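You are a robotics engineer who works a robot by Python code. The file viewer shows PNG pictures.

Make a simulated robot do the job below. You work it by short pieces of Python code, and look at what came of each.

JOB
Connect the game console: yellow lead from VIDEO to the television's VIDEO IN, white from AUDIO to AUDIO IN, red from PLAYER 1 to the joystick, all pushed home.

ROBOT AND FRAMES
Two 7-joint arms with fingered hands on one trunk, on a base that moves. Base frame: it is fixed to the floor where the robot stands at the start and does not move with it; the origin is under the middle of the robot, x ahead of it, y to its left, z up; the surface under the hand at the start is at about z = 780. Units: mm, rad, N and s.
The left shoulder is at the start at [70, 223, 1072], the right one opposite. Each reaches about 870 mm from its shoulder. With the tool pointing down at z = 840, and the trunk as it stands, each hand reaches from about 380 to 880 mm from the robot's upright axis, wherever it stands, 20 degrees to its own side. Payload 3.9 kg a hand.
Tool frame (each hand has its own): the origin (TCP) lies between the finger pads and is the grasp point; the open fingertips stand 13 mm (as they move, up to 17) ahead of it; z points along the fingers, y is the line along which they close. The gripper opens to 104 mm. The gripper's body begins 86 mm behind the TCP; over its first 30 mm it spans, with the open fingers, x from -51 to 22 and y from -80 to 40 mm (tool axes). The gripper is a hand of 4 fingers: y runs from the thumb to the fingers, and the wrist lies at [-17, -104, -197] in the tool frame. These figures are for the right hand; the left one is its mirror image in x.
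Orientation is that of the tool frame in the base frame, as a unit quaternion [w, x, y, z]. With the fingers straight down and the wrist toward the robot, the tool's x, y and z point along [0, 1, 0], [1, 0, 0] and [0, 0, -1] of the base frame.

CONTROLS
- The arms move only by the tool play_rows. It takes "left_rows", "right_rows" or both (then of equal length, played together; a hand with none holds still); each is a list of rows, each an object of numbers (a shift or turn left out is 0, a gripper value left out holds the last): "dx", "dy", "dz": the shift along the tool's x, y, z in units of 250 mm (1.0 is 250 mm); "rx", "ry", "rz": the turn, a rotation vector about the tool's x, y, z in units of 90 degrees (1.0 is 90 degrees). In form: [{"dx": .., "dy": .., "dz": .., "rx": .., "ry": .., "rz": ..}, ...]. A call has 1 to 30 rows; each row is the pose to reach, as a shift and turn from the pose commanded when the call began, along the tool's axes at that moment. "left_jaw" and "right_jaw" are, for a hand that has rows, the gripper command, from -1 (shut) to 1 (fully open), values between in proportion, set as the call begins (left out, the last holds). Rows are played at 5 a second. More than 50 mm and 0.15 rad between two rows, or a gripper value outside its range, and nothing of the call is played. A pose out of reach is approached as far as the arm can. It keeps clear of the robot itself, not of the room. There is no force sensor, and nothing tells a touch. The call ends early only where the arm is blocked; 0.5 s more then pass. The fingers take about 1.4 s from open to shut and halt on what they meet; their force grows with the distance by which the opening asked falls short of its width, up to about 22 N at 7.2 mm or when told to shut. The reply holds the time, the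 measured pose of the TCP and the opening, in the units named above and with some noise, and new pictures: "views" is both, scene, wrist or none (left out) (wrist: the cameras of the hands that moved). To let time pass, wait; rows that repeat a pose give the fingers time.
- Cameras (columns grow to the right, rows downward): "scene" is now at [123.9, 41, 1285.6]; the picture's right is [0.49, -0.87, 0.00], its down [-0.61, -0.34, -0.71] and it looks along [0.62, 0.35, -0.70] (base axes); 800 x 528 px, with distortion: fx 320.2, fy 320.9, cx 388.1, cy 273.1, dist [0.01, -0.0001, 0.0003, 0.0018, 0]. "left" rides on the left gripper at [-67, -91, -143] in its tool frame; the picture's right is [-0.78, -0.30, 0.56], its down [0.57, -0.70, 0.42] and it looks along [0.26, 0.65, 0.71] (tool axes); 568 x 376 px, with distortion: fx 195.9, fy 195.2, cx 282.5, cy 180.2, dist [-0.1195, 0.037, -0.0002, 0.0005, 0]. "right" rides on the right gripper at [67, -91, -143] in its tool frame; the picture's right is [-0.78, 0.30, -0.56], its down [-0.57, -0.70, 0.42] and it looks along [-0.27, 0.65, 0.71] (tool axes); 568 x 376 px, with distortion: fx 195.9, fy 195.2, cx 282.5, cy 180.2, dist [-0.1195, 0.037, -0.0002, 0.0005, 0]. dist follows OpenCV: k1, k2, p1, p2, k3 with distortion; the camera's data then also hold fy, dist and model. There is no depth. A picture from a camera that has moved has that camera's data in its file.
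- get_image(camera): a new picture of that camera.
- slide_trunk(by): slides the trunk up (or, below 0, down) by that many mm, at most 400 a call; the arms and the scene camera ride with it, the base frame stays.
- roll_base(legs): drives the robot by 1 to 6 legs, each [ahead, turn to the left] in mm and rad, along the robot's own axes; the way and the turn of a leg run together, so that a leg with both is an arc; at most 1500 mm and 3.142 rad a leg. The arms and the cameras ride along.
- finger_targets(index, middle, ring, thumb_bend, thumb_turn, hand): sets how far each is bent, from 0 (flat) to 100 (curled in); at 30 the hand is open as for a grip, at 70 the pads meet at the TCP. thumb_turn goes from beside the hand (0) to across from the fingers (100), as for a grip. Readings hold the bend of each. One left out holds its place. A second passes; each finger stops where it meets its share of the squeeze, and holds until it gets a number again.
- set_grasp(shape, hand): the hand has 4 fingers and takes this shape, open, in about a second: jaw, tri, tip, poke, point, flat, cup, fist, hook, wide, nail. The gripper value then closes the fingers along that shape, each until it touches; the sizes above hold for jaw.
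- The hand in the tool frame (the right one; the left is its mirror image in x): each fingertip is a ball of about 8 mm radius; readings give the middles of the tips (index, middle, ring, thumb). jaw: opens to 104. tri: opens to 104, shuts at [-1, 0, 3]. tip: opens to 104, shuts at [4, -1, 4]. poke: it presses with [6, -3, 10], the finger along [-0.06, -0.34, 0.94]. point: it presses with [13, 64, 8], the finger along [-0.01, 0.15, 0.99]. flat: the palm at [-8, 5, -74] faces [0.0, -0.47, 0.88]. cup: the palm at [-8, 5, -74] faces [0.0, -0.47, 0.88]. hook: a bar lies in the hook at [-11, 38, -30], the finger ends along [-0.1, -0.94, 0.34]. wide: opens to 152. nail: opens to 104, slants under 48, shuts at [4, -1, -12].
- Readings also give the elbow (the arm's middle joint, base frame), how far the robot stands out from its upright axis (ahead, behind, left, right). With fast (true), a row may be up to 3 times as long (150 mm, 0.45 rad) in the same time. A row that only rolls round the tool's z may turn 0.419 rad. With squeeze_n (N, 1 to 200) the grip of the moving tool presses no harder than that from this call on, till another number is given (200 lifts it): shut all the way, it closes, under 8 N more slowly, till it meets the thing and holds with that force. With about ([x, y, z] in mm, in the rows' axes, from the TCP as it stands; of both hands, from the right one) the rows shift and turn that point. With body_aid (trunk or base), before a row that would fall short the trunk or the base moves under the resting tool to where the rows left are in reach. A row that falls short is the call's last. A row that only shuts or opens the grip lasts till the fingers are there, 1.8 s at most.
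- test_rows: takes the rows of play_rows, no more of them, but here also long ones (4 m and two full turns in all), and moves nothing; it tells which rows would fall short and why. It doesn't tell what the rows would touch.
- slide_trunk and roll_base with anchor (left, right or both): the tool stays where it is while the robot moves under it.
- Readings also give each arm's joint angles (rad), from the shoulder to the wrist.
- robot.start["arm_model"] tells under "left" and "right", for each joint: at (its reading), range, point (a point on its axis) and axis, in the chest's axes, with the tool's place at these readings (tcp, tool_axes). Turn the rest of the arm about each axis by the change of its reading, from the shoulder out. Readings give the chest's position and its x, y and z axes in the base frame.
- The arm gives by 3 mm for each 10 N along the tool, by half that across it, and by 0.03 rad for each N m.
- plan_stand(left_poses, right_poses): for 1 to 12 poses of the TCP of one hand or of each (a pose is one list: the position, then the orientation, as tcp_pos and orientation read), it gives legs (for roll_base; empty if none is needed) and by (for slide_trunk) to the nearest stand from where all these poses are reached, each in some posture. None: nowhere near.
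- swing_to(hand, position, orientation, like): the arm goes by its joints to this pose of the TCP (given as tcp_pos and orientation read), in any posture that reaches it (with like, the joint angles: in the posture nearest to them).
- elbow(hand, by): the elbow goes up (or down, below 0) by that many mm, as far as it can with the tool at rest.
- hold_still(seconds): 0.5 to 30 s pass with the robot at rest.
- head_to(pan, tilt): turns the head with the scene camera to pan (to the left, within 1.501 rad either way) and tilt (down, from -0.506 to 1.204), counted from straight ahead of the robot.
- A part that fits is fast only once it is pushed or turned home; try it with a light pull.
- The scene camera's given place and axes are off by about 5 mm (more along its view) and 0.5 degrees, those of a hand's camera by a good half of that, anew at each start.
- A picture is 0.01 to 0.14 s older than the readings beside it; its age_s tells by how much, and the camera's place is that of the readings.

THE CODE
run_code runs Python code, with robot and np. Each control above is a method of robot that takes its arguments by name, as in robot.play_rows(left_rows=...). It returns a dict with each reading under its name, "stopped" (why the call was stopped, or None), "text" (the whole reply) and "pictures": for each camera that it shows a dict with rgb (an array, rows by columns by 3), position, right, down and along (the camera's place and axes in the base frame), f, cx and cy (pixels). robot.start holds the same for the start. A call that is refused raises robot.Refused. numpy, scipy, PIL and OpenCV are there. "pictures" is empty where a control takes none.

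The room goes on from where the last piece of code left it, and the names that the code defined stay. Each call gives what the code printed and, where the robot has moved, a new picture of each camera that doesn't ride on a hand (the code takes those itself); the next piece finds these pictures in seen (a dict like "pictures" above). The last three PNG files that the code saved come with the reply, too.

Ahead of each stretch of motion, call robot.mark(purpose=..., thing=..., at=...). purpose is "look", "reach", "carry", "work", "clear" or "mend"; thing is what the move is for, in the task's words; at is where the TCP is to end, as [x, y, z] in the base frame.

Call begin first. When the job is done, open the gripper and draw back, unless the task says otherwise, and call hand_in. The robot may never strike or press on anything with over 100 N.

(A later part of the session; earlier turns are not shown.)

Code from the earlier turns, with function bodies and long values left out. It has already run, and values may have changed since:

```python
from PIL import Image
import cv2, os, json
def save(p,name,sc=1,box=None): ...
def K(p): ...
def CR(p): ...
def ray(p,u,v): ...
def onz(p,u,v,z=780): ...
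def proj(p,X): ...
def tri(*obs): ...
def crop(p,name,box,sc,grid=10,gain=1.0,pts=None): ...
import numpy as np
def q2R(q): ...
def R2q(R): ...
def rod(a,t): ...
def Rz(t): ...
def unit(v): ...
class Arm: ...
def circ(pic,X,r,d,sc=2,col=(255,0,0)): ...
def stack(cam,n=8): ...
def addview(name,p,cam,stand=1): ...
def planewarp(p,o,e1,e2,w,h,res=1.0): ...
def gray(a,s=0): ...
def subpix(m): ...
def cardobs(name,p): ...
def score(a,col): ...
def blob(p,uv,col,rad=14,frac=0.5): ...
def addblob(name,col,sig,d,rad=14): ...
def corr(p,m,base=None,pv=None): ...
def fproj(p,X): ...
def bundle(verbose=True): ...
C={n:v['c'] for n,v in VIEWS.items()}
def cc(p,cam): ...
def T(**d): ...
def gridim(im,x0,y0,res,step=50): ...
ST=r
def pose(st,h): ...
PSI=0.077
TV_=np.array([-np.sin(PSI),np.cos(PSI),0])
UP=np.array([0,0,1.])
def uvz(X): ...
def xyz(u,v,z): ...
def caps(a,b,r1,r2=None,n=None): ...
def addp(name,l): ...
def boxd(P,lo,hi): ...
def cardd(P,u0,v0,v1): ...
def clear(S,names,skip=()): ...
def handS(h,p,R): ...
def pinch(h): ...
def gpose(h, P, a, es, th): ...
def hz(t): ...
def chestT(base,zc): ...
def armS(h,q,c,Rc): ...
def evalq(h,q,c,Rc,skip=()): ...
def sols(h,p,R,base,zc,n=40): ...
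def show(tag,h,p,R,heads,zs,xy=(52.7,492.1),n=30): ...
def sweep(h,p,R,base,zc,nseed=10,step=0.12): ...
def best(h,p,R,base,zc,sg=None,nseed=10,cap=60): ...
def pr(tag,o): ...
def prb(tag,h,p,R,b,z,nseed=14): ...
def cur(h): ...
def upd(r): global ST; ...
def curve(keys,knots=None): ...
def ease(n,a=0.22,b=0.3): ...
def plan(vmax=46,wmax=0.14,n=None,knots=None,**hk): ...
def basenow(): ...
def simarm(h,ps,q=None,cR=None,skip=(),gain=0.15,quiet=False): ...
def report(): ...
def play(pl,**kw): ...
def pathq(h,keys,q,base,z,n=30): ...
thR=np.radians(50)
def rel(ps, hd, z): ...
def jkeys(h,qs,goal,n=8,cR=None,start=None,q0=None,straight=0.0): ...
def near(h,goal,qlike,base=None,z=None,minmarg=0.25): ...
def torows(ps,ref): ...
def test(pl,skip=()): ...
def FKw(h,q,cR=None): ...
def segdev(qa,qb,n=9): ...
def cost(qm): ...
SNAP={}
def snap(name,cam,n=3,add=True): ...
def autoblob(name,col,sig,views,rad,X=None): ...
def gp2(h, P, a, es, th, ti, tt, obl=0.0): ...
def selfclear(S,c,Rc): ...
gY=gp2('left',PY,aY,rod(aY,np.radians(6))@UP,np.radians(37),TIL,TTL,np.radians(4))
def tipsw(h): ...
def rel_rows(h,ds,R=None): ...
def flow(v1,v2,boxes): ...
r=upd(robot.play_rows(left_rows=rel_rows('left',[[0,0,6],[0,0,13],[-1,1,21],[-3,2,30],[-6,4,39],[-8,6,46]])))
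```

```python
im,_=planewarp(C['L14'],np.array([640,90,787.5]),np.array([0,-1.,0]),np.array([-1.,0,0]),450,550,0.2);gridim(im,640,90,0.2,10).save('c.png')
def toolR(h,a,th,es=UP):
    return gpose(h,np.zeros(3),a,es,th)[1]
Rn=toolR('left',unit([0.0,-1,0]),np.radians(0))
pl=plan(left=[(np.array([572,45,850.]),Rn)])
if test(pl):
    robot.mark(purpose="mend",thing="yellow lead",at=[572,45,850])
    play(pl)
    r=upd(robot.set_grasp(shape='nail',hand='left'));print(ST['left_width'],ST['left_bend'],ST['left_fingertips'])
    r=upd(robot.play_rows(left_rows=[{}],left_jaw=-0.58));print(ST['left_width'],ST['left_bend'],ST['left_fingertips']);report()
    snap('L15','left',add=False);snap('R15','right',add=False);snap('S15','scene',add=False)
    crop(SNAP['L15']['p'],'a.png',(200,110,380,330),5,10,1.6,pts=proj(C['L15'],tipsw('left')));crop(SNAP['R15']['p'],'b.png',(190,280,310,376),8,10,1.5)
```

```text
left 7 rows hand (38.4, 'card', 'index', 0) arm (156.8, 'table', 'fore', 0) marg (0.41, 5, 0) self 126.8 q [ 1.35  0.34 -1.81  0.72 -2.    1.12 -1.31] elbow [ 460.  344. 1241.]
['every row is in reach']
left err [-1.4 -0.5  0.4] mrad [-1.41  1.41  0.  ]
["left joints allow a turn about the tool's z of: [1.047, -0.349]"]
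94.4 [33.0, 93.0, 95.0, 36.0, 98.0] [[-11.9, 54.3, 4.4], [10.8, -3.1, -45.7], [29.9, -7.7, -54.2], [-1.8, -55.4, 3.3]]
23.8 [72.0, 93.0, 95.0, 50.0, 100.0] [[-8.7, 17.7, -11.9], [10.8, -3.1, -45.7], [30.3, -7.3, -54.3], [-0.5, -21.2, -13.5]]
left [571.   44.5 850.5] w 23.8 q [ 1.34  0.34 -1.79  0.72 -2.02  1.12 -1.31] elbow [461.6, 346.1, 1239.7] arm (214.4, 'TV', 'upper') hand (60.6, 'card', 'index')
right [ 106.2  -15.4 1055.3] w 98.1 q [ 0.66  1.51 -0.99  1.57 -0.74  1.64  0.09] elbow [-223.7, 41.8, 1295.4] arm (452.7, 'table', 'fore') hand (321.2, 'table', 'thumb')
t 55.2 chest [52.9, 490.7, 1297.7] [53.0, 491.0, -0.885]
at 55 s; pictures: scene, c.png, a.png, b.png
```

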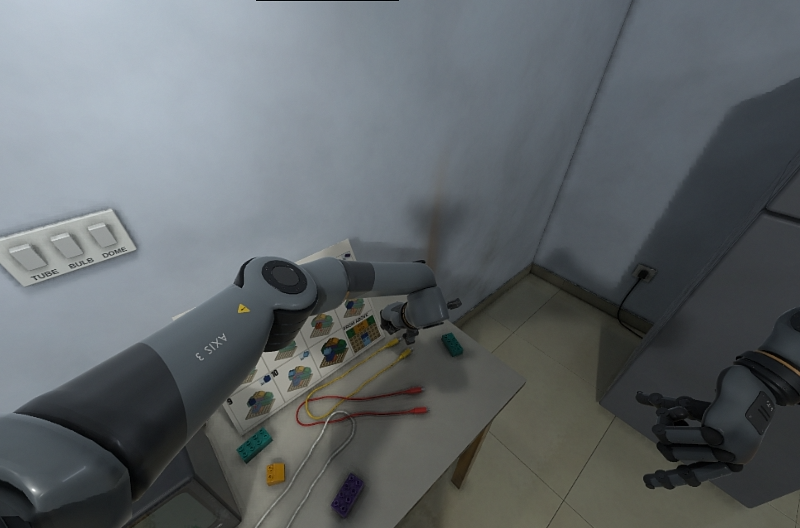

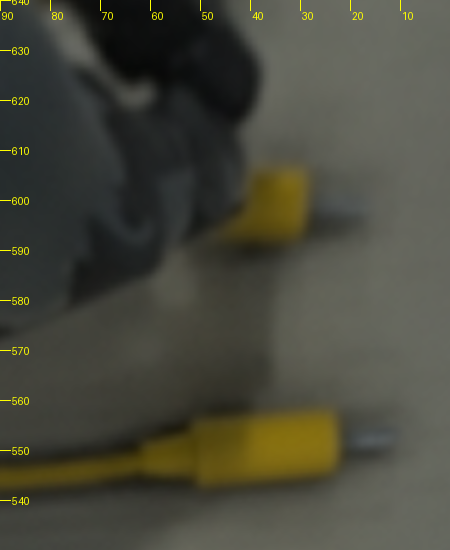

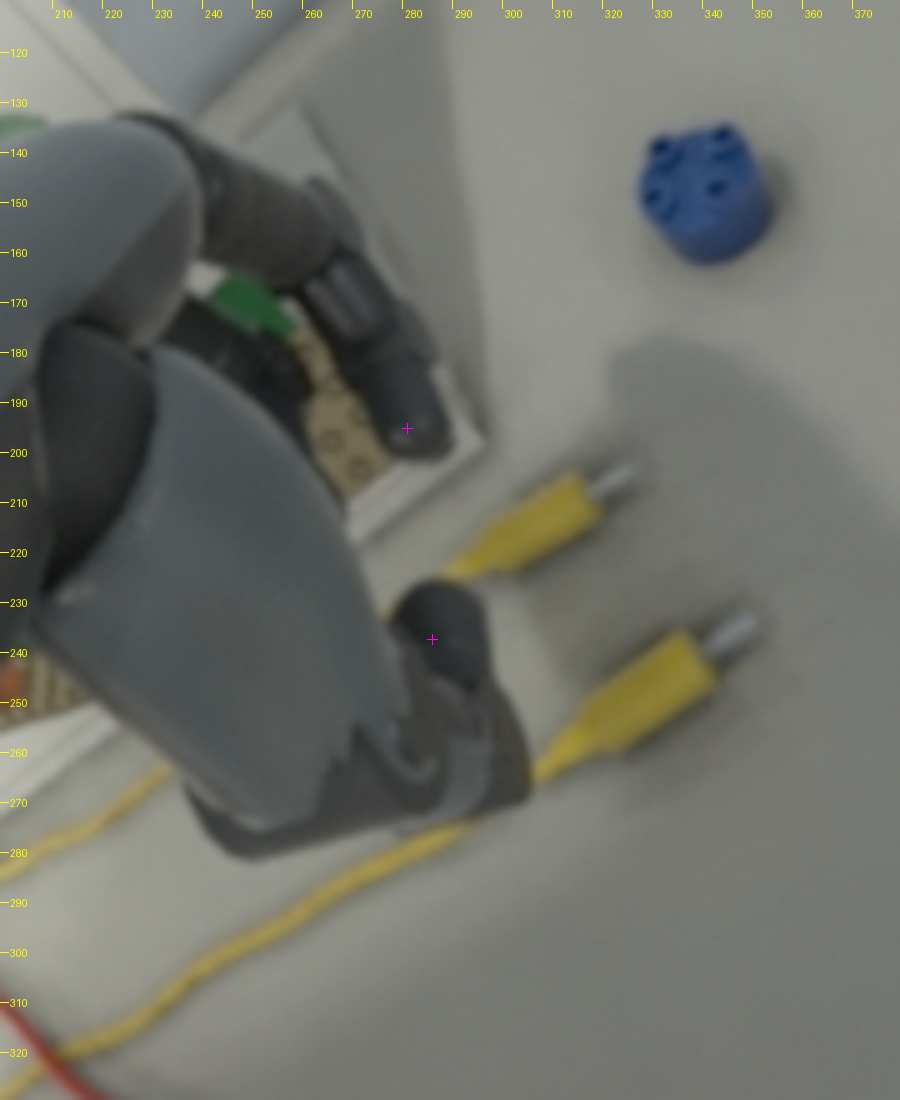

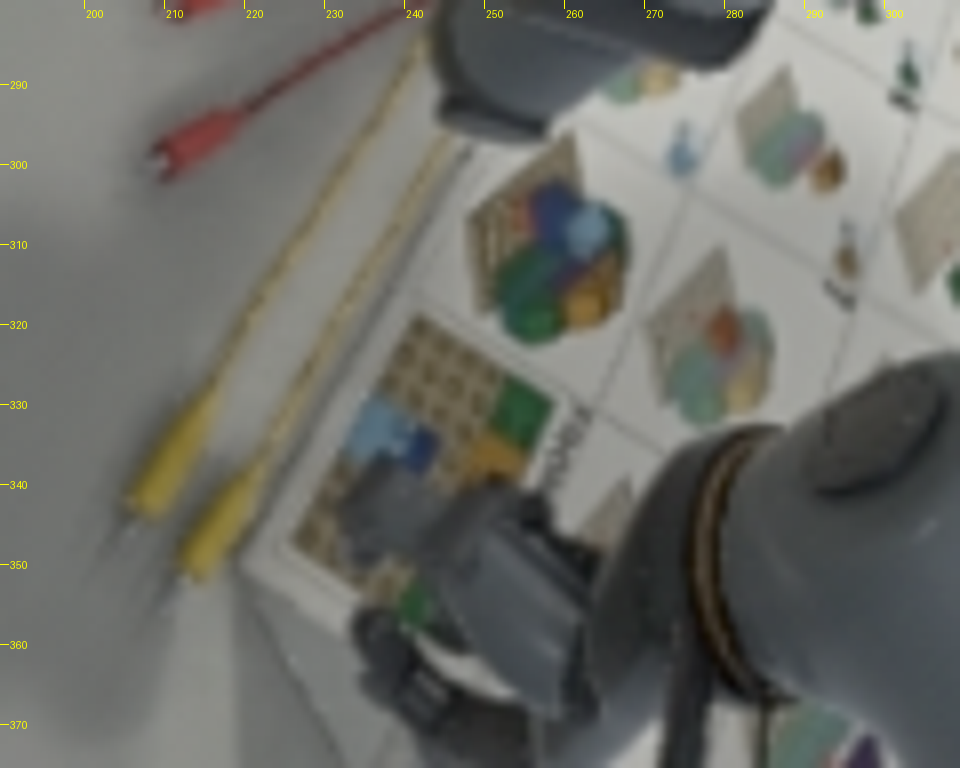

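```python
im,_=planewarp(C['L15'],np.array([660,90,787.5]),np.array([0,-1.,0]),np.array([-1.,0,0]),500,650,0.2);a_=np.array(gridim(im,660,90,0.2,10))
# card edge in its own plane
e2=unit([148*np.cos(PSI),148*np.sin(PSI),263]);o_=xyz(634,40,780)+80*e2
im,_=planewarp(C['L7'],o_,-TV_,-e2,400,450,0.2);b_=np.zeros((650,400,3),np.uint8);b_[:450]=im
im,_=planewarp(C['R0'],o_,-TV_,-e2,400,450,0.2);c_=np.zeros((650,400,3),np.uint8);c_[:450]=im
for z in(b_,c_): z[:,200]=[255,0,255]
Image.fromarray(np.hstack([a_,b_,c_])).save('a.png');print(xyz(634,0,780),xyz(650,0,808))
```

```text
[632.12  48.77 780.  ] [648.07  50.   808.  ]
at 55 s; pictures: a.png
```

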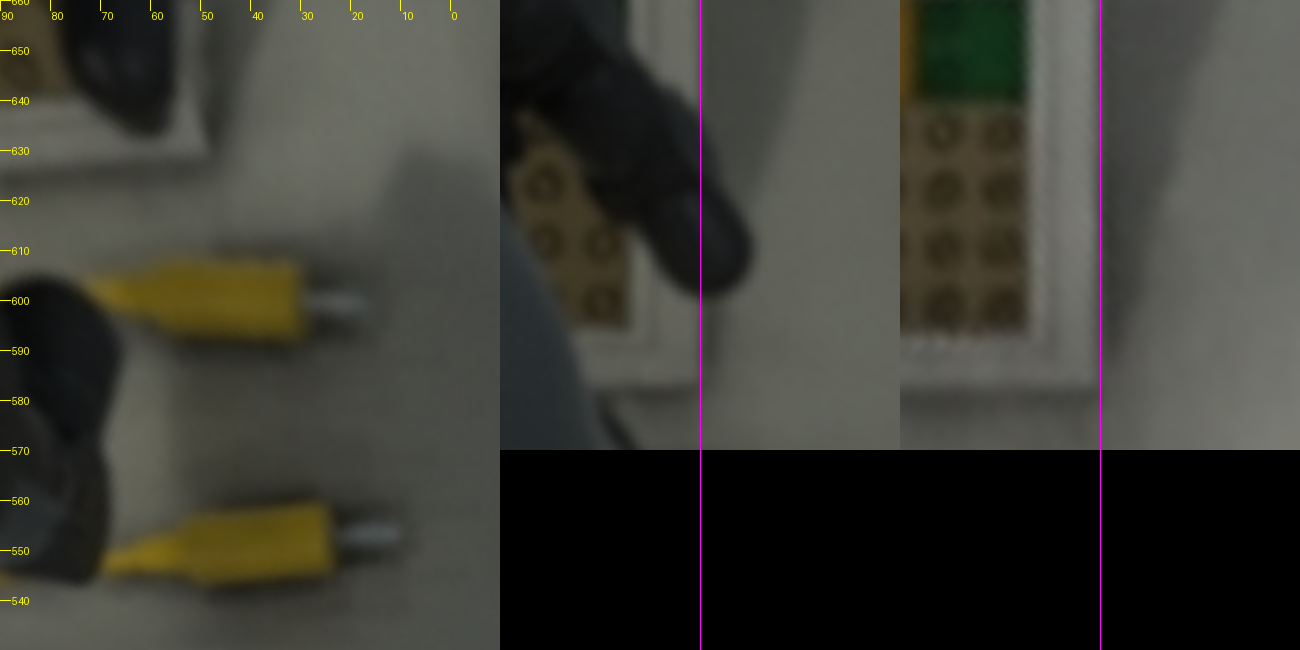

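```python
g=np.array([599.2,45.5,776.5]);cmd=np.array([572,45,850.])
ds=[[584,45.2,836],[595,45.5,816],[599,45.5,800],[599.2,45.5,789],[599.2,45.5,781.5],g]
robot.mark(purpose="reach",thing="yellow lead",at=g.round().tolist())
r=upd(robot.play_rows(left_rows=rel_rows('left',[np.array(d)-cur('left')[0]*.5-cmd*.5 for d in ds],Rn)));print(r['stopped'],tipsw('left'),ST['left_width'],ST['left_bend'],ST['left_tcp_pos'])
snap('L16','left',add=False)
r=upd(robot.play_rows(left_rows=[{}],left_jaw=-1,squeeze_n=5));print(r['stopped'],tipsw('left'),ST['left_width'],ST['left_bend'],ST['left_fingertips'],ST['left_tcp_pos'])
snap('L17','left',add=False)
robot.mark(purpose="carry",thing="yellow lead",at=(g+[-6,0,46]).round().tolist())
r=upd(robot.play_rows(left_rows=rel_rows('left',[[0,0,6],[0,0,14],[-1,0,22],[-2,0,30],[-4,0,38],[-6,0,46]])));print(r['stopped'],tipsw('left'),ST['left_width'],ST['left_bend'],ST['left_fingertips'],ST['left_tcp_pos'],ST['time'])
snap('L18','left',add=False);snap('R18','right',add=False)
for v in('L16','L17','L18'): crop(SNAP[v]['p'],v+'.png',(240,160,350,280),5,10,1.6)
Image.fromarray(np.hstack([np.array(Image.open(v+'.png')) for v in('L16','L17','L18')])).save('a.png')
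for v in('L16','L17','L18'): os.remove(v+'.png')
crop(SNAP['R18']['p'],'b.png',(190,290,310,376),8,10,1.5)
```

```text
None (array([618.65,  38.15, 797.56]), array([580.46,  46.86, 799.09])) 22.4 [72.0, 93.0, 95.0, 50.0, 100.0] [600.3, 47.6, 785.4]
None (array([603.62,  40.27, 800.03]), array([589.94,  46.31, 799.74])) 0.9 [77.0, 96.0, 98.0, 50.0, 100.0] [[-7.0, 3.0, -14.1], [11.6, -2.8, -51.4], [29.9, -7.5, -59.2], [-1.0, -10.7, -13.8]] [600.6, 47.2, 785.9]
None (array([596.49,  40.17, 844.44]), array([584.2 ,  45.69, 845.51])) 0.0 [77.0, 100.0, 100.0, 52.0, 100.0] [[-6.5, 1.6, -12.7], [11.4, -3.1, -55.7], [29.4, -4.8, -63.2], [-1.0, -10.7, -13.8]] [594.9, 46.6, 831.7] 60.0
at 60 s; pictures: scene, a.png, b.png
```

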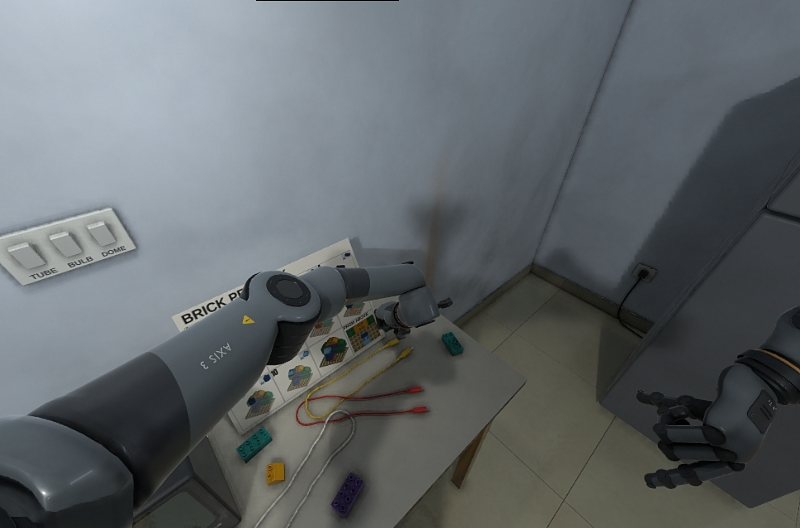

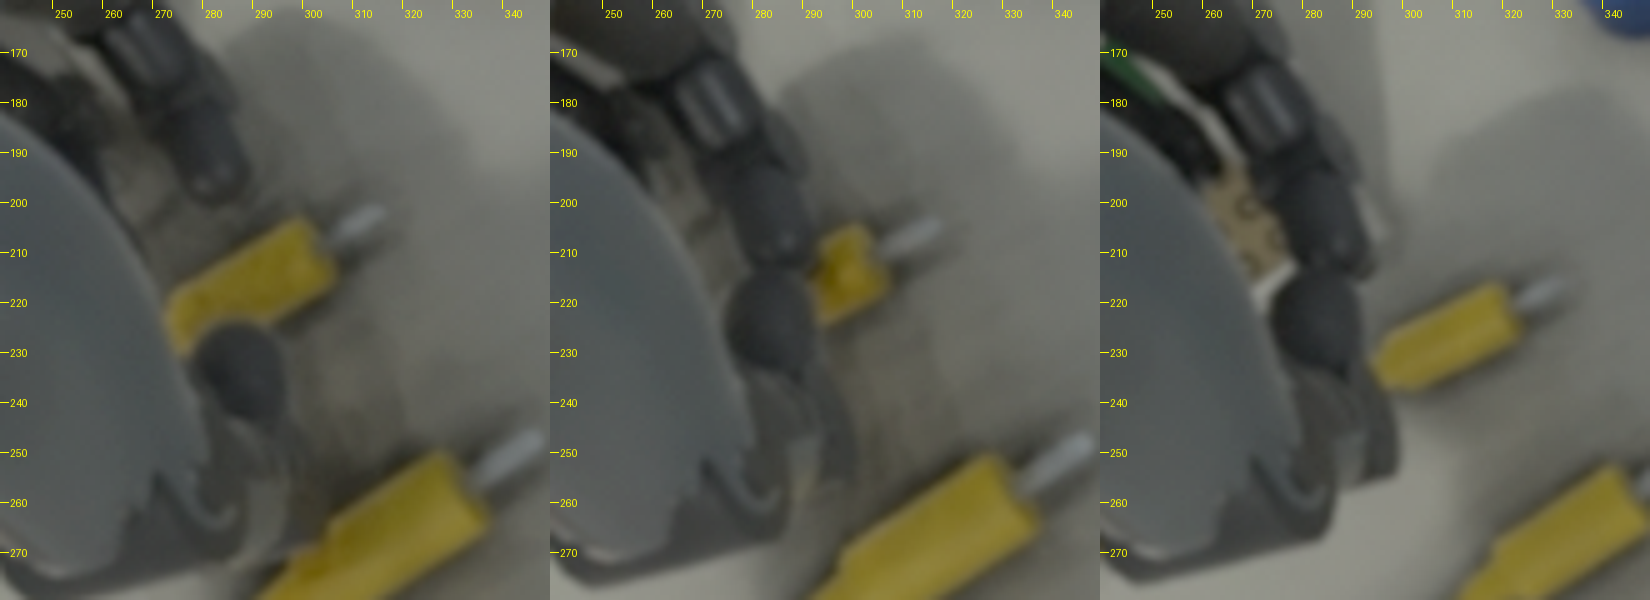

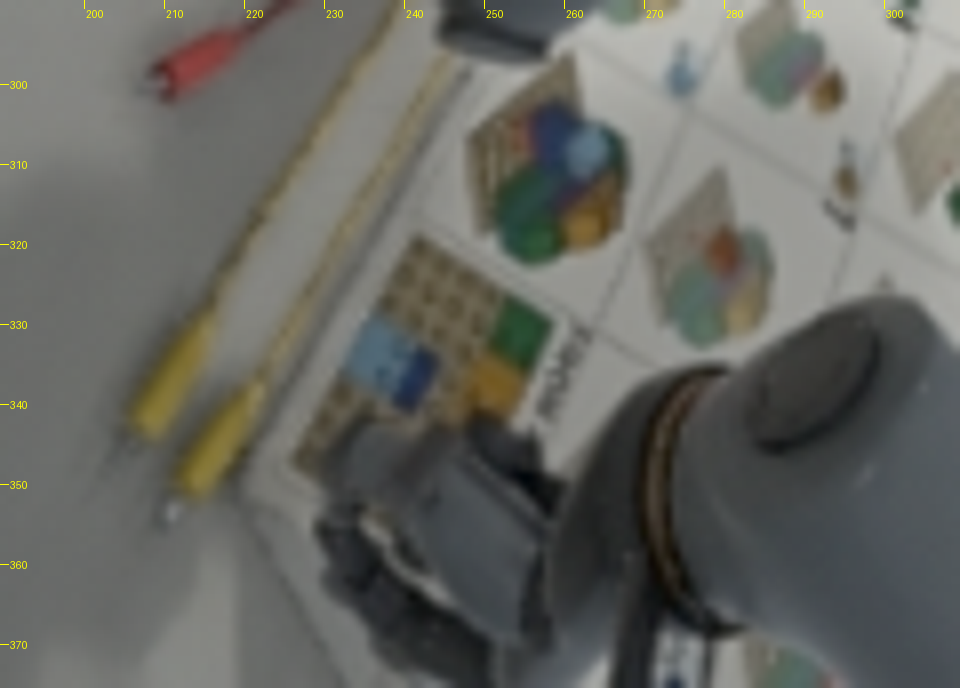

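```python
robot.mark(purpose="mend",thing="yellow lead",at=g.round().tolist())
r=upd(robot.slide_trunk(by=-90,anchor='left'));print(r['stopped']);report()
snap('L19','left',add=False)
im,_=planewarp(C['L19'],np.array([660,90,787.5]),np.array([0,-1.,0]),np.array([-1.,0,0]),500,650,0.2);gridim(im,660,90,0.2,10).save('a.png')
print(robot.test_rows(left_rows=torows([(g,Rn),(g+[0,0,-10],Rn)],cur('left')))['text'])
```

```text
None
left [595.3  46.5 832.1] w 0.0 q [ 1.47  0.5  -1.79  0.9  -1.95  1.19 -1.35] elbow [490.4, 359.8, 1198.2] arm (156.0, 'TV', 'upper') hand (31.0, 'card', 'index')
right [104.5 -16.8 965.7] w 98.1 q [ 0.67  1.52 -1.    1.57 -0.73  1.64  0.09] elbow [-222.9, 43.1, 1205.4] arm (378.6, 'table', 'fore') hand (251.5, 'table', 'thumb')
t 62.1 chest [52.3, 491.7, 1205.7] [53.0, 491.0, -0.885]
every row is in reach
left fingertips at the last pose, as now bent (base frame): [[601.0, 39.0, 779.0], [596.0, 57.0, 822.0], [594.0, 76.0, 829.0], [589.0, 45.0, 780.0]]
at 62 s; pictures: scene, a.png
```

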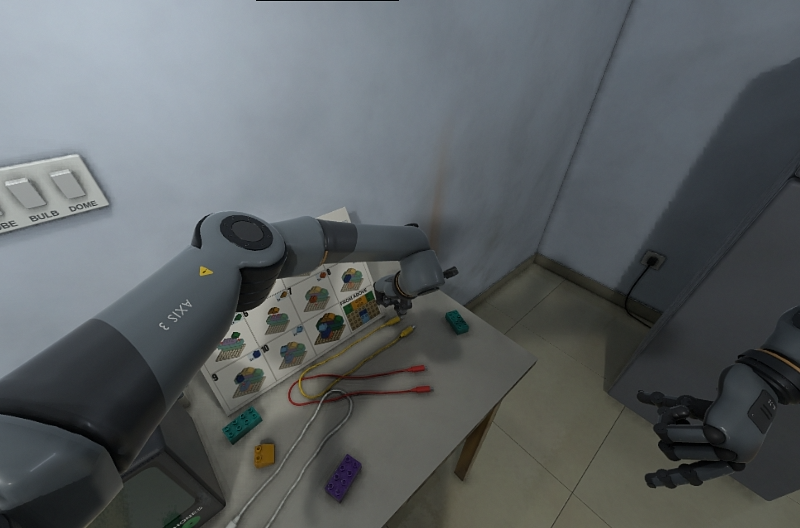

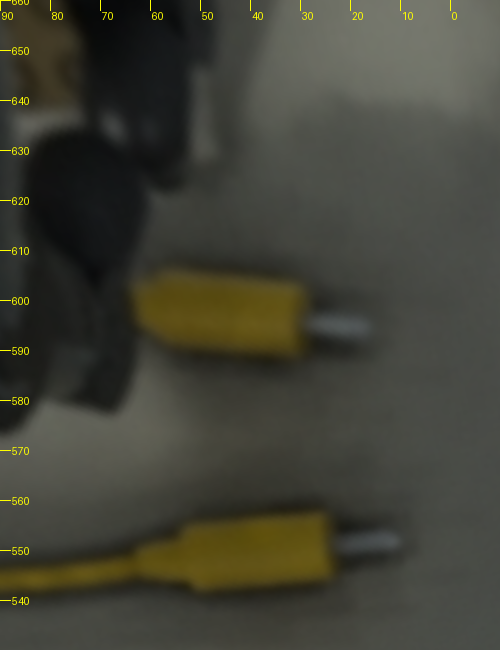

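```python
def extras(r): return [l for l in r['text'].split('\n') if not any(l.startswith(s) for s in('time','left_','right_','trunk tr','robot x','stands','chest','head pan'))]
g=np.array([599.5,45.5,776.]);c0=np.array([594.9,46.4,831.8])
ds=[[596,46,826],[598,45.5,817],[599.5,45.5,808],[599.5,45.5,799],[599.5,45.5,790],[599.5,45.5,782],g]
robot.mark(purpose="mend",thing="yellow lead",at=g.round().tolist())
r=upd(robot.play_rows(left_rows=rel_rows('left',[np.array(d)-c0 for d in ds],Rn),left_jaw=-0.58));print(r['stopped'],tipsw('left'),ST['left_width'],ST['left_bend'],ST['left_tcp_pos'],extras(r))
snap('L20','left',add=False)
crop(SNAP['L20']['p'],'a.png',(240,160,350,280),7,10,1.6)
```

```text
None (array([616.67,  38.13, 789.86]), array([578.38,  46.78, 790.17])) 22.7 [72.0, 93.0, 95.0, 50.0, 100.0] [597.9, 46.9, 777.3] ["left joints allow a turn about the tool's z of: [1.047, -0.349]"]
at 64 s; pictures: scene, a.png
```

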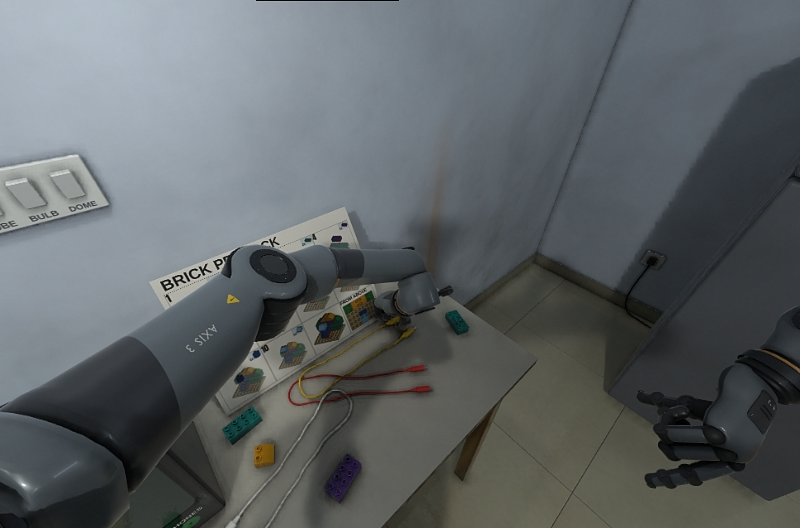

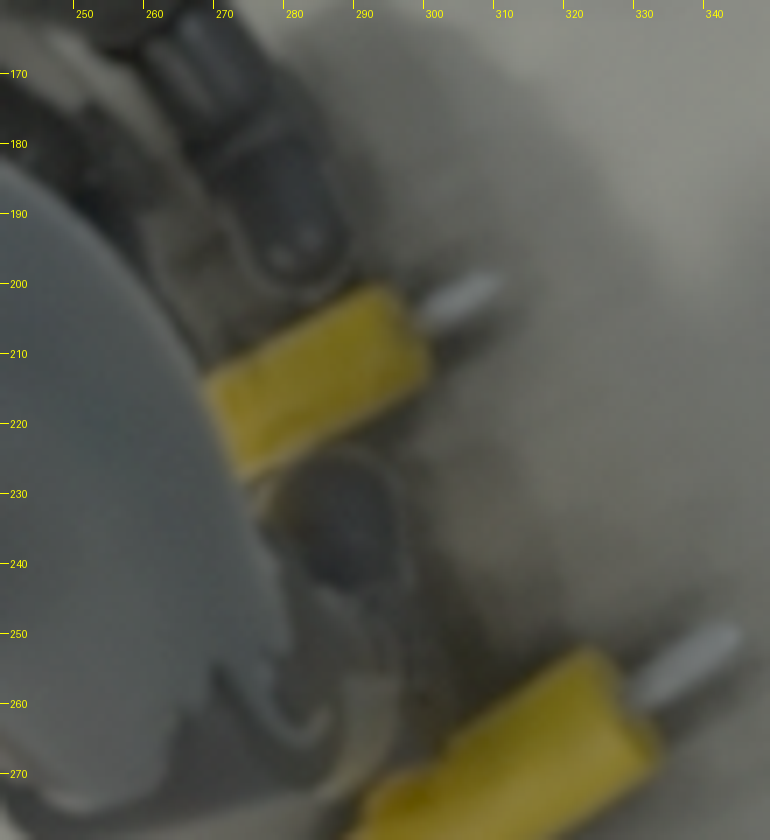

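```python
r=upd(robot.play_rows(left_rows=rel_rows('left',[[0,0,-3]],Rn)));print(ST['left_tcp_pos'],ST['left_width'])
r=upd(robot.play_rows(left_rows=[{}],left_jaw=-1,squeeze_n=5));print(r['stopped'],tipsw('left'),ST['left_width'],ST['left_bend'],ST['left_fingertips'],ST['left_tcp_pos'])
snap('L21','left',add=False)
robot.mark(purpose="carry",thing="yellow lead",at=(g+[-6,0,43]).round().tolist())
if ST['left_width']>3:
    r=upd(robot.play_rows(left_rows=rel_rows('left',[[0,0,6],[0,0,14],[-1,0,22],[-2,0,30],[-4,0,38],[-6,0,46]],Rn)));print(r['stopped'],tipsw('left'),ST['left_width'],ST['left_bend'],ST['left_fingertips'],ST['left_tcp_pos'],ST['time'])
snap('L22','left',add=False);snap('R22','right',add=False)
def side(vs,box,sc,name='a.png',gain=1.6,pts=None):
    ims=[]
    for i,v in enumerate(vs):
        crop(SNAP[v]['p'],'/tmp/t.png',box,sc,10,gain,pts=None if pts is None else pts[i]);ims.append(np.array(Image.open('/tmp/t.png')))
    Image.fromarray(np.hstack(ims)).save(name)
side(['L21','L22'],(240,160,350,280),7)
```

```text
[599.4, 45.9, 774.2] 22.8
None (array([611.27,  37.26, 785.48]), array([585.06,  45.48, 788.16])) 14.1 [74.0, 93.0, 95.0, 50.0, 100.0] [[-8.3, 11.7, -11.3], [11.0, -3.7, -44.7], [30.2, -7.3, -53.4], [-0.1, -14.5, -14.1]] [599.6, 45.5, 774.1]
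None (array([602.6 ,  37.83, 829.82]), array([579.82,  45.88, 831.92])) 6.9 [74.0, 99.0, 100.0, 50.0, 100.0] [[-7.9, 8.6, -11.1], [11.8, -3.7, -54.9], [29.6, -5.6, -62.4], [0.1, -14.2, -13.2]] [594.0, 45.7, 818.7] 66.9
at 67 s; pictures: scene, t.png, a.png
```

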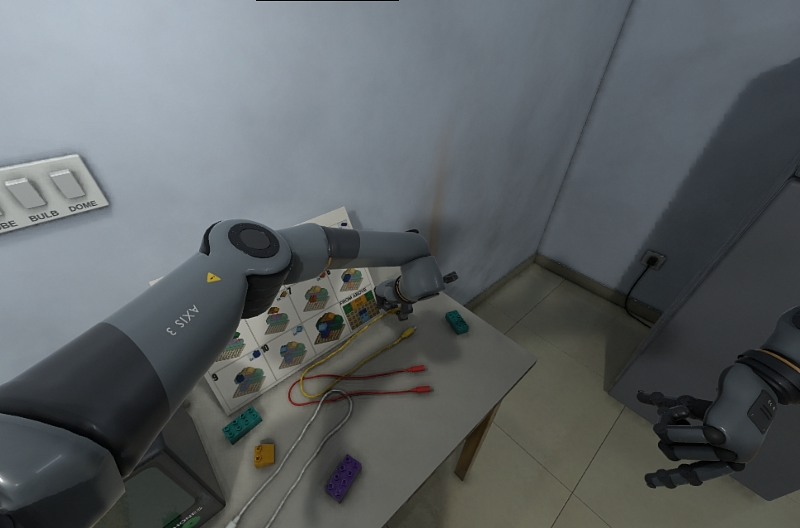

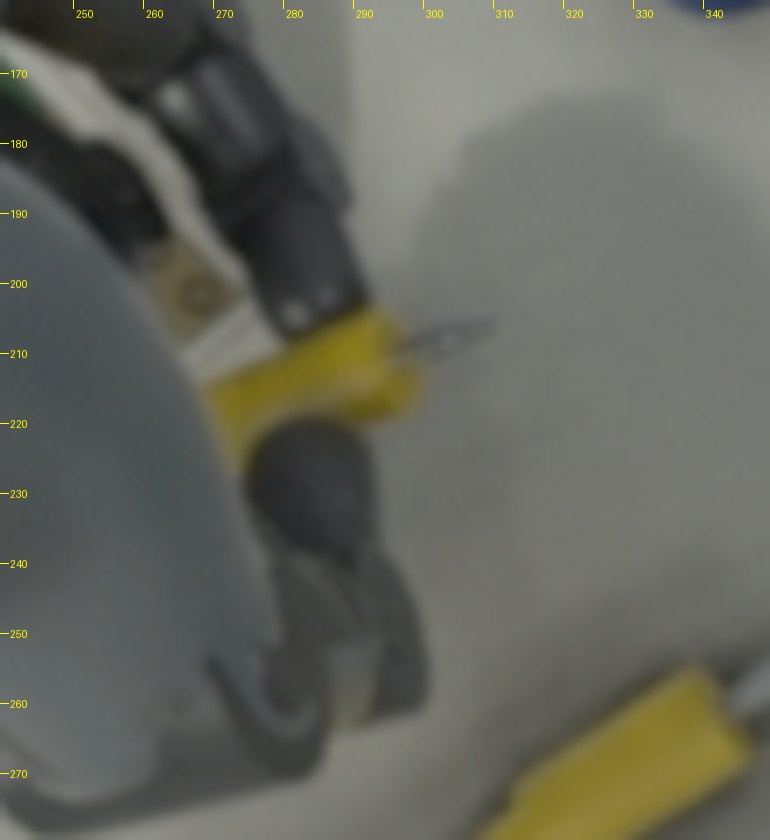

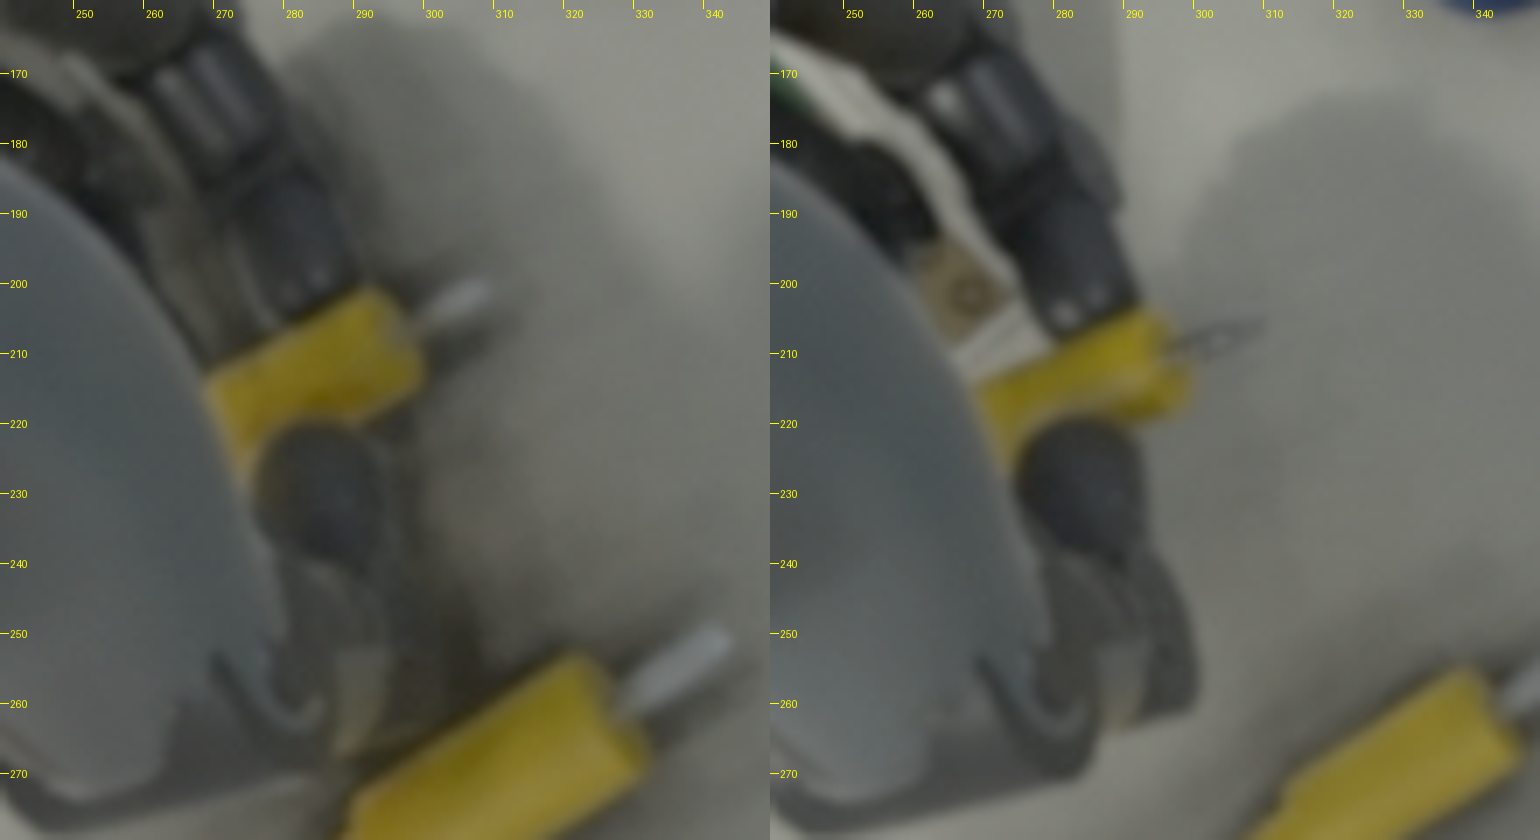

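```python
def side(vs,box,sc,name='a.png',gain=1.6,pts=None):
    ims=[]
    for i,v in enumerate(vs):
        import io;b=io.BytesIO();b.name='t.png';crop(SNAP[v]['p'],b,box,sc,10,gain,pts=None if pts is None else pts[i]);b.seek(0);ims.append(np.array(Image.open(b)))
    Image.fromarray(np.hstack(ims)).save(name)
Rl=toolR('left',unit([0.15,-1,0.25]),0.0)
pl=plan(left=[(np.array([580,75,920.]),Rn),(np.array([545,190,1080.]),toolR('left',unit([0.1,-1,0.15]),0.0)),(np.array([520,270,1180.]),Rl)],vmax=34)
if test(pl):
    robot.mark(purpose="carry",thing="yellow lead",at=[520,270,1180])
    play(pl);report()
    snap('L23','left',add=False);snap('R23','right',add=False);snap('S23','scene',add=False)
    crop(SNAP['L23']['p'],'a.png',(0,0,568,376),2.5,50,1.4);crop(SNAP['S23']['p'],'b.png',(150,150,600,528),3,50,1.4)
```

```text
left 17 rows hand (30.7, 'card', 'index', 0) arm (155.8, 'TV', 'upper', 0) marg (0.32, 6, 16) self 142.1 q [ 2.11  1.59 -1.62  2.16 -1.68  1.69 -1.13] elbow [ 520.  641. 1368.]
['every row is in reach']
left err [-0.2 -1.  -0.8] mrad [-1.09  5.08 -1.22]
["left joints allow a turn about the tool's z of: [1.396, -4.538]"]
left [ 519.8  269.  1179.2] w 6.2 q [ 2.08  1.59 -1.58  2.15 -1.68  1.69 -1.14] elbow [523.5, 638.9, 1364.2] arm (217.6, 'TV', 'upper') hand (251.7, 'card', 'index')
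right [104.7 -15.5 963.6] w 98.1 q [ 0.67  1.52 -1.    1.57 -0.73  1.64  0.09] elbow [-221.3, 41.4, 1204.2] arm (378.4, 'table', 'fore') hand (249.7, 'table', 'thumb')
t 70.9 chest [51.8, 491.1, 1207.0] [53.0, 491.0, -0.885]
at 71 s; pictures: scene, a.png, b.png
```

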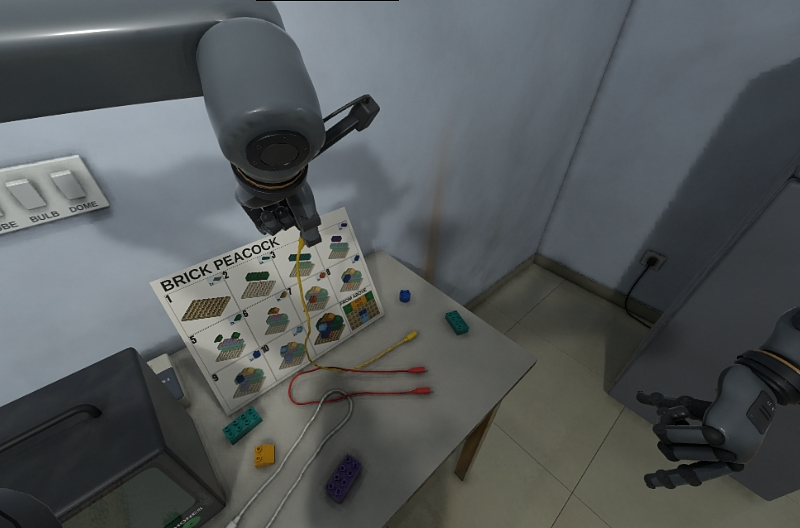

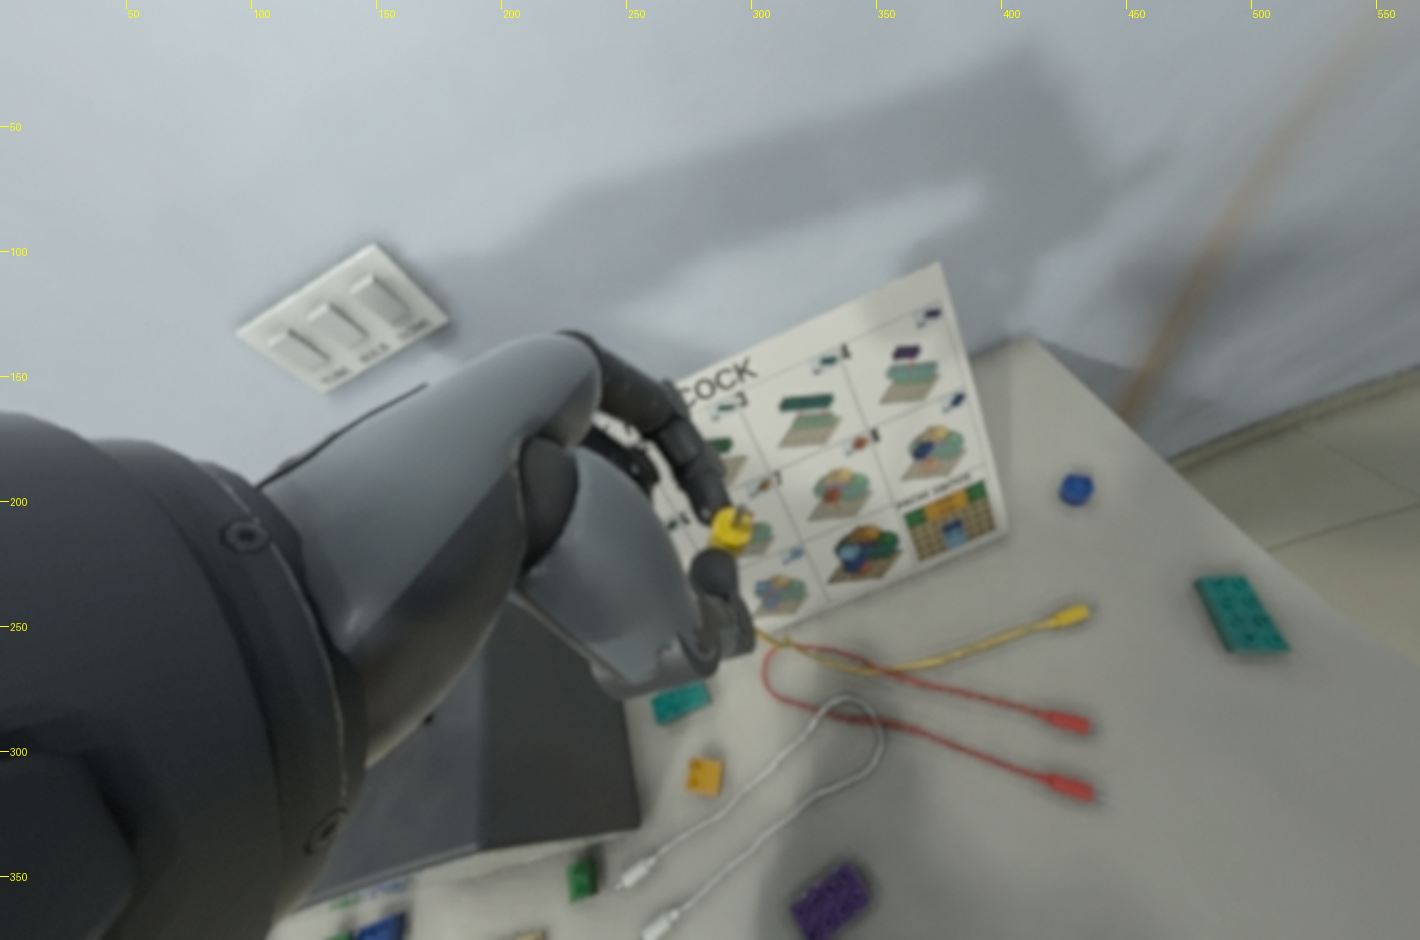

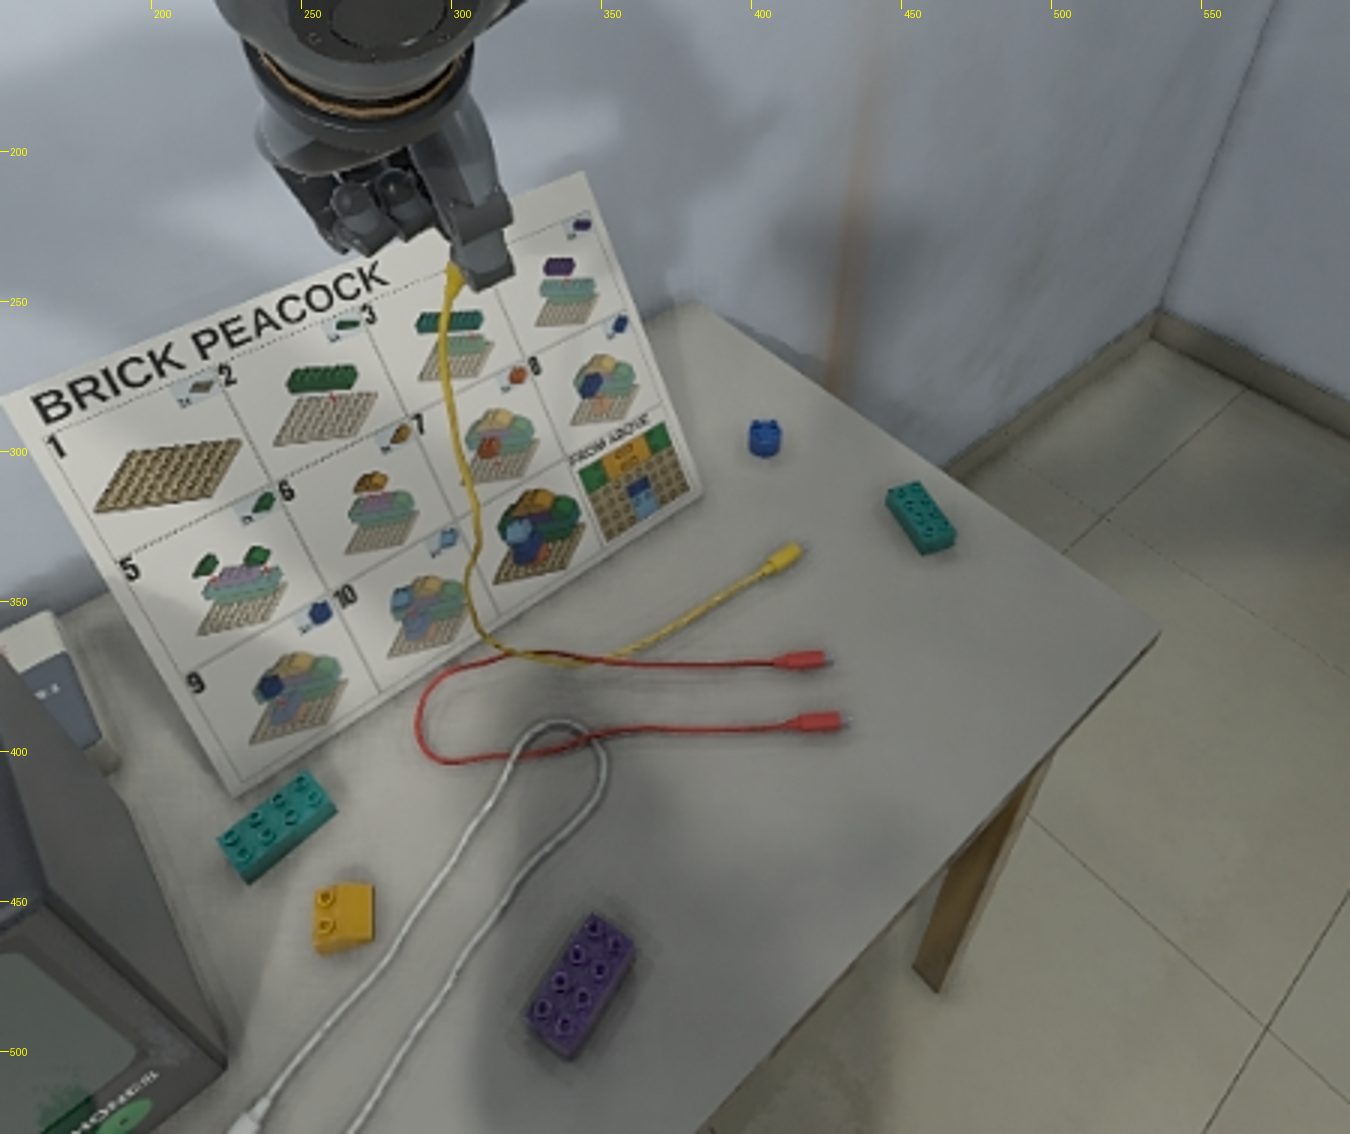

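```python
XY=(52.5,491.0)
q=np.array(ST['left_joint angles'])
for hd in np.linspace(-0.8,0.2,6):
    q=simarm('left',[cur('left')]*3,q,chestT((*XY,hd),1207),gain=0.6)
for hd in(-0.4,-0.2,0.0):
  for yaw in(210,235):
    p,R=gpose('right',np.array([520,265,850.]),-UP,hz(np.radians(yaw)),thR)
    for z in(1400,1450):
        o=[e for e in best('right',p,R,(*XY,hd),z,1,10) if e['q'][6]<0.8];pr('%s %d %d'%(hd,yaw,z),o)
```

```text
left 3 rows hand (251.7, 'card', 'index', 0) arm (222.3, 'TV', 'upper', 0) marg (0.36, 6, 0) self 161.7 q [ 2.1   1.46 -1.61  2.09 -1.67  1.64 -1.14] elbow [ 511.  643. 1380.]
left 3 rows hand (251.7, 'card', 'index', 0) arm (235.2, 'TV', 'upper', 0) marg (0.46, 6, 0) self 156.4 q [ 2.12  1.17 -1.6   1.93 -1.64  1.54 -1.16] elbow [ 484.  649. 1400.]
left 3 rows hand (251.7, 'card', 'index', 0) arm (251.7, 'TV', 'upper', 0) marg (0.55, 6, 0) self 129.3 q [ 2.13  0.9  -1.57  1.75 -1.62  1.45 -1.22] elbow [ 451.  654. 1409.]
left 3 rows hand (251.7, 'card', 'index', 0) arm (271.1, 'TV', 'upper', 0) marg (0.62, 6, 0) self 104.6 q [ 2.16  0.65 -1.52  1.57 -1.6   1.39 -1.31] elbow [ 414.  656. 1408.]
left 3 rows hand (251.7, 'card', 'index', 0) arm (294.9, 'TV', 'upper', 0) marg (0.68, 6, 0) self 83.2 q [ 2.19  0.41 -1.47  1.39 -1.59  1.33 -1.41] elbow [ 374.  656. 1402.]
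left 3 rows hand (251.7, 'card', 'index', 0) arm (314.2, 'TV', 'upper', 0) marg (0.58, 2, 0) self 65.8 q [ 2.24  0.18 -1.4   1.2  -1.56  1.27 -1.54] elbow [ 333.  650. 1391.]
-0.4 210 1400 (188.5, 'table', 'fore') 124.1 0.74 4 [ 0.88  0.5  -1.74  0.77 -0.33  0.96 -0.04] [ 217.   93. 1236.]
-0.4 210 1450 (188.5, 'table', 'fore') 57.5 0.21 2 [ 0.99 -0.19  2.35  0.63  2.07  1.38 -0.48] [ 266.  231. 1269.]
-0.4 235 1400 None
-0.4 235 1450 None
-0.2 210 1400 (188.5, 'table', 'fore') 161.4 1.0 4 [ 0.71  0.8  -1.55  1.03 -0.41  0.85 -0.03] [ 229.   59. 1244.]
-0.2 210 1450 (188.5, 'table', 'fore') 138.5 0.76 3 [ 0.76  0.64 -1.8   0.8  -0.09  0.89 -0.24] [ 251.   95. 1275.]
-0.2 235 1400 (135.2, 'card', 'fore') 134.0 0.57 4 [ 0.92  0.56 -1.92  0.61 -0.26  1.28 -0.3 ] [ 291.  118. 1247.]
-0.2 235 1450 None
0.0 210 1400 (188.5, 'table', 'fore') 191.2 1.17 4 [ 0.45  1.02 -1.32  1.2  -0.44  0.8  -0.05] [ 240.   44. 1252.]
0.0 210 1450 (188.5, 'table', 'fore') 173.6 0.98 3 [ 0.56  0.9  -1.59  1.02 -0.14  0.8  -0.27] [ 268.   72. 1286.]
0.0 235 1400 (135.2, 'card', 'fore') 173.1 0.83 6 [ 0.72  0.88 -1.63  0.89 -0.43  1.17 -0.27] [ 304.   83. 1259.]
0.0 235 1450 (135.2, 'card', 'fore') 144.8 0.56 3 [ 0.78  0.67 -2.01  0.6  -0.03  1.22 -0.46] [ 323.  132. 1280.]
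at 71 s; pictures: none, as the robot has not moved
```

```python
robot.mark(purpose="carry",thing="yellow lead",at=[520,270,1410])
r=upd(robot.roll_base(legs=[[0,0.68]],anchor='left'));print(r['stopped'],extras(r));report()
if ST['left_width']>3 and not r['stopped']:
    r=upd(robot.slide_trunk(by=200));print(r['stopped']);report()
    r=upd(robot.head_to(pan=-0.25,tilt=0.85))
    snap('L24','left',add=False);snap('R24','right',add=False);snap('S24','scene',add=False)
    crop(SNAP['R24']['p'],'a.png',(0,0,568,376),2.5,50,1.4);crop(SNAP['S24']['p'],'b.png',(200,100,650,528),3,50,1.4)
```

```text
None []
left [ 518.3  263.4 1180.1] w 6.2 q [ 2.1   0.64 -1.45  1.58 -1.67  1.45 -1.3 ] elbow [426.3, 651.8, 1395.0] arm (265.6, 'TV', 'upper') hand (253.9, 'card', 'index')
right [408.1 126.3 965.4] w 98.1 q [ 0.67  1.52 -1.    1.57 -0.73  1.64  0.1 ] elbow [117.6, -30.7, 1204.6] arm (290.6, 'card', 'fore') hand (173.3, 'table', 'index')
t 77.4 chest [51.7, 491.0, 1206.7] [53.4, 492.8, -0.209]
None
left [ 518.7  263.3 1378.2] w 6.3 q [ 2.09  0.64 -1.45  1.58 -1.67  1.45 -1.3 ] elbow [424.8, 653.3, 1593.7] arm (341.1, 'wall', 'upper') hand (288.0, 'wall', 'index')
right [ 409.2  125.3 1163.7] w 98.1 q [ 0.67  1.52 -1.    1.57 -0.73  1.64  0.09] elbow [112.9, -33.2, 1403.0] arm (376.3, 'wall', 'fore') hand (355.8, 'card', 'thumb')
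t 80.5 chest [53.8, 491.5, 1405.2] [53.4, 492.8, -0.209]
at 82 s; pictures: scene, a.png, b.png
```

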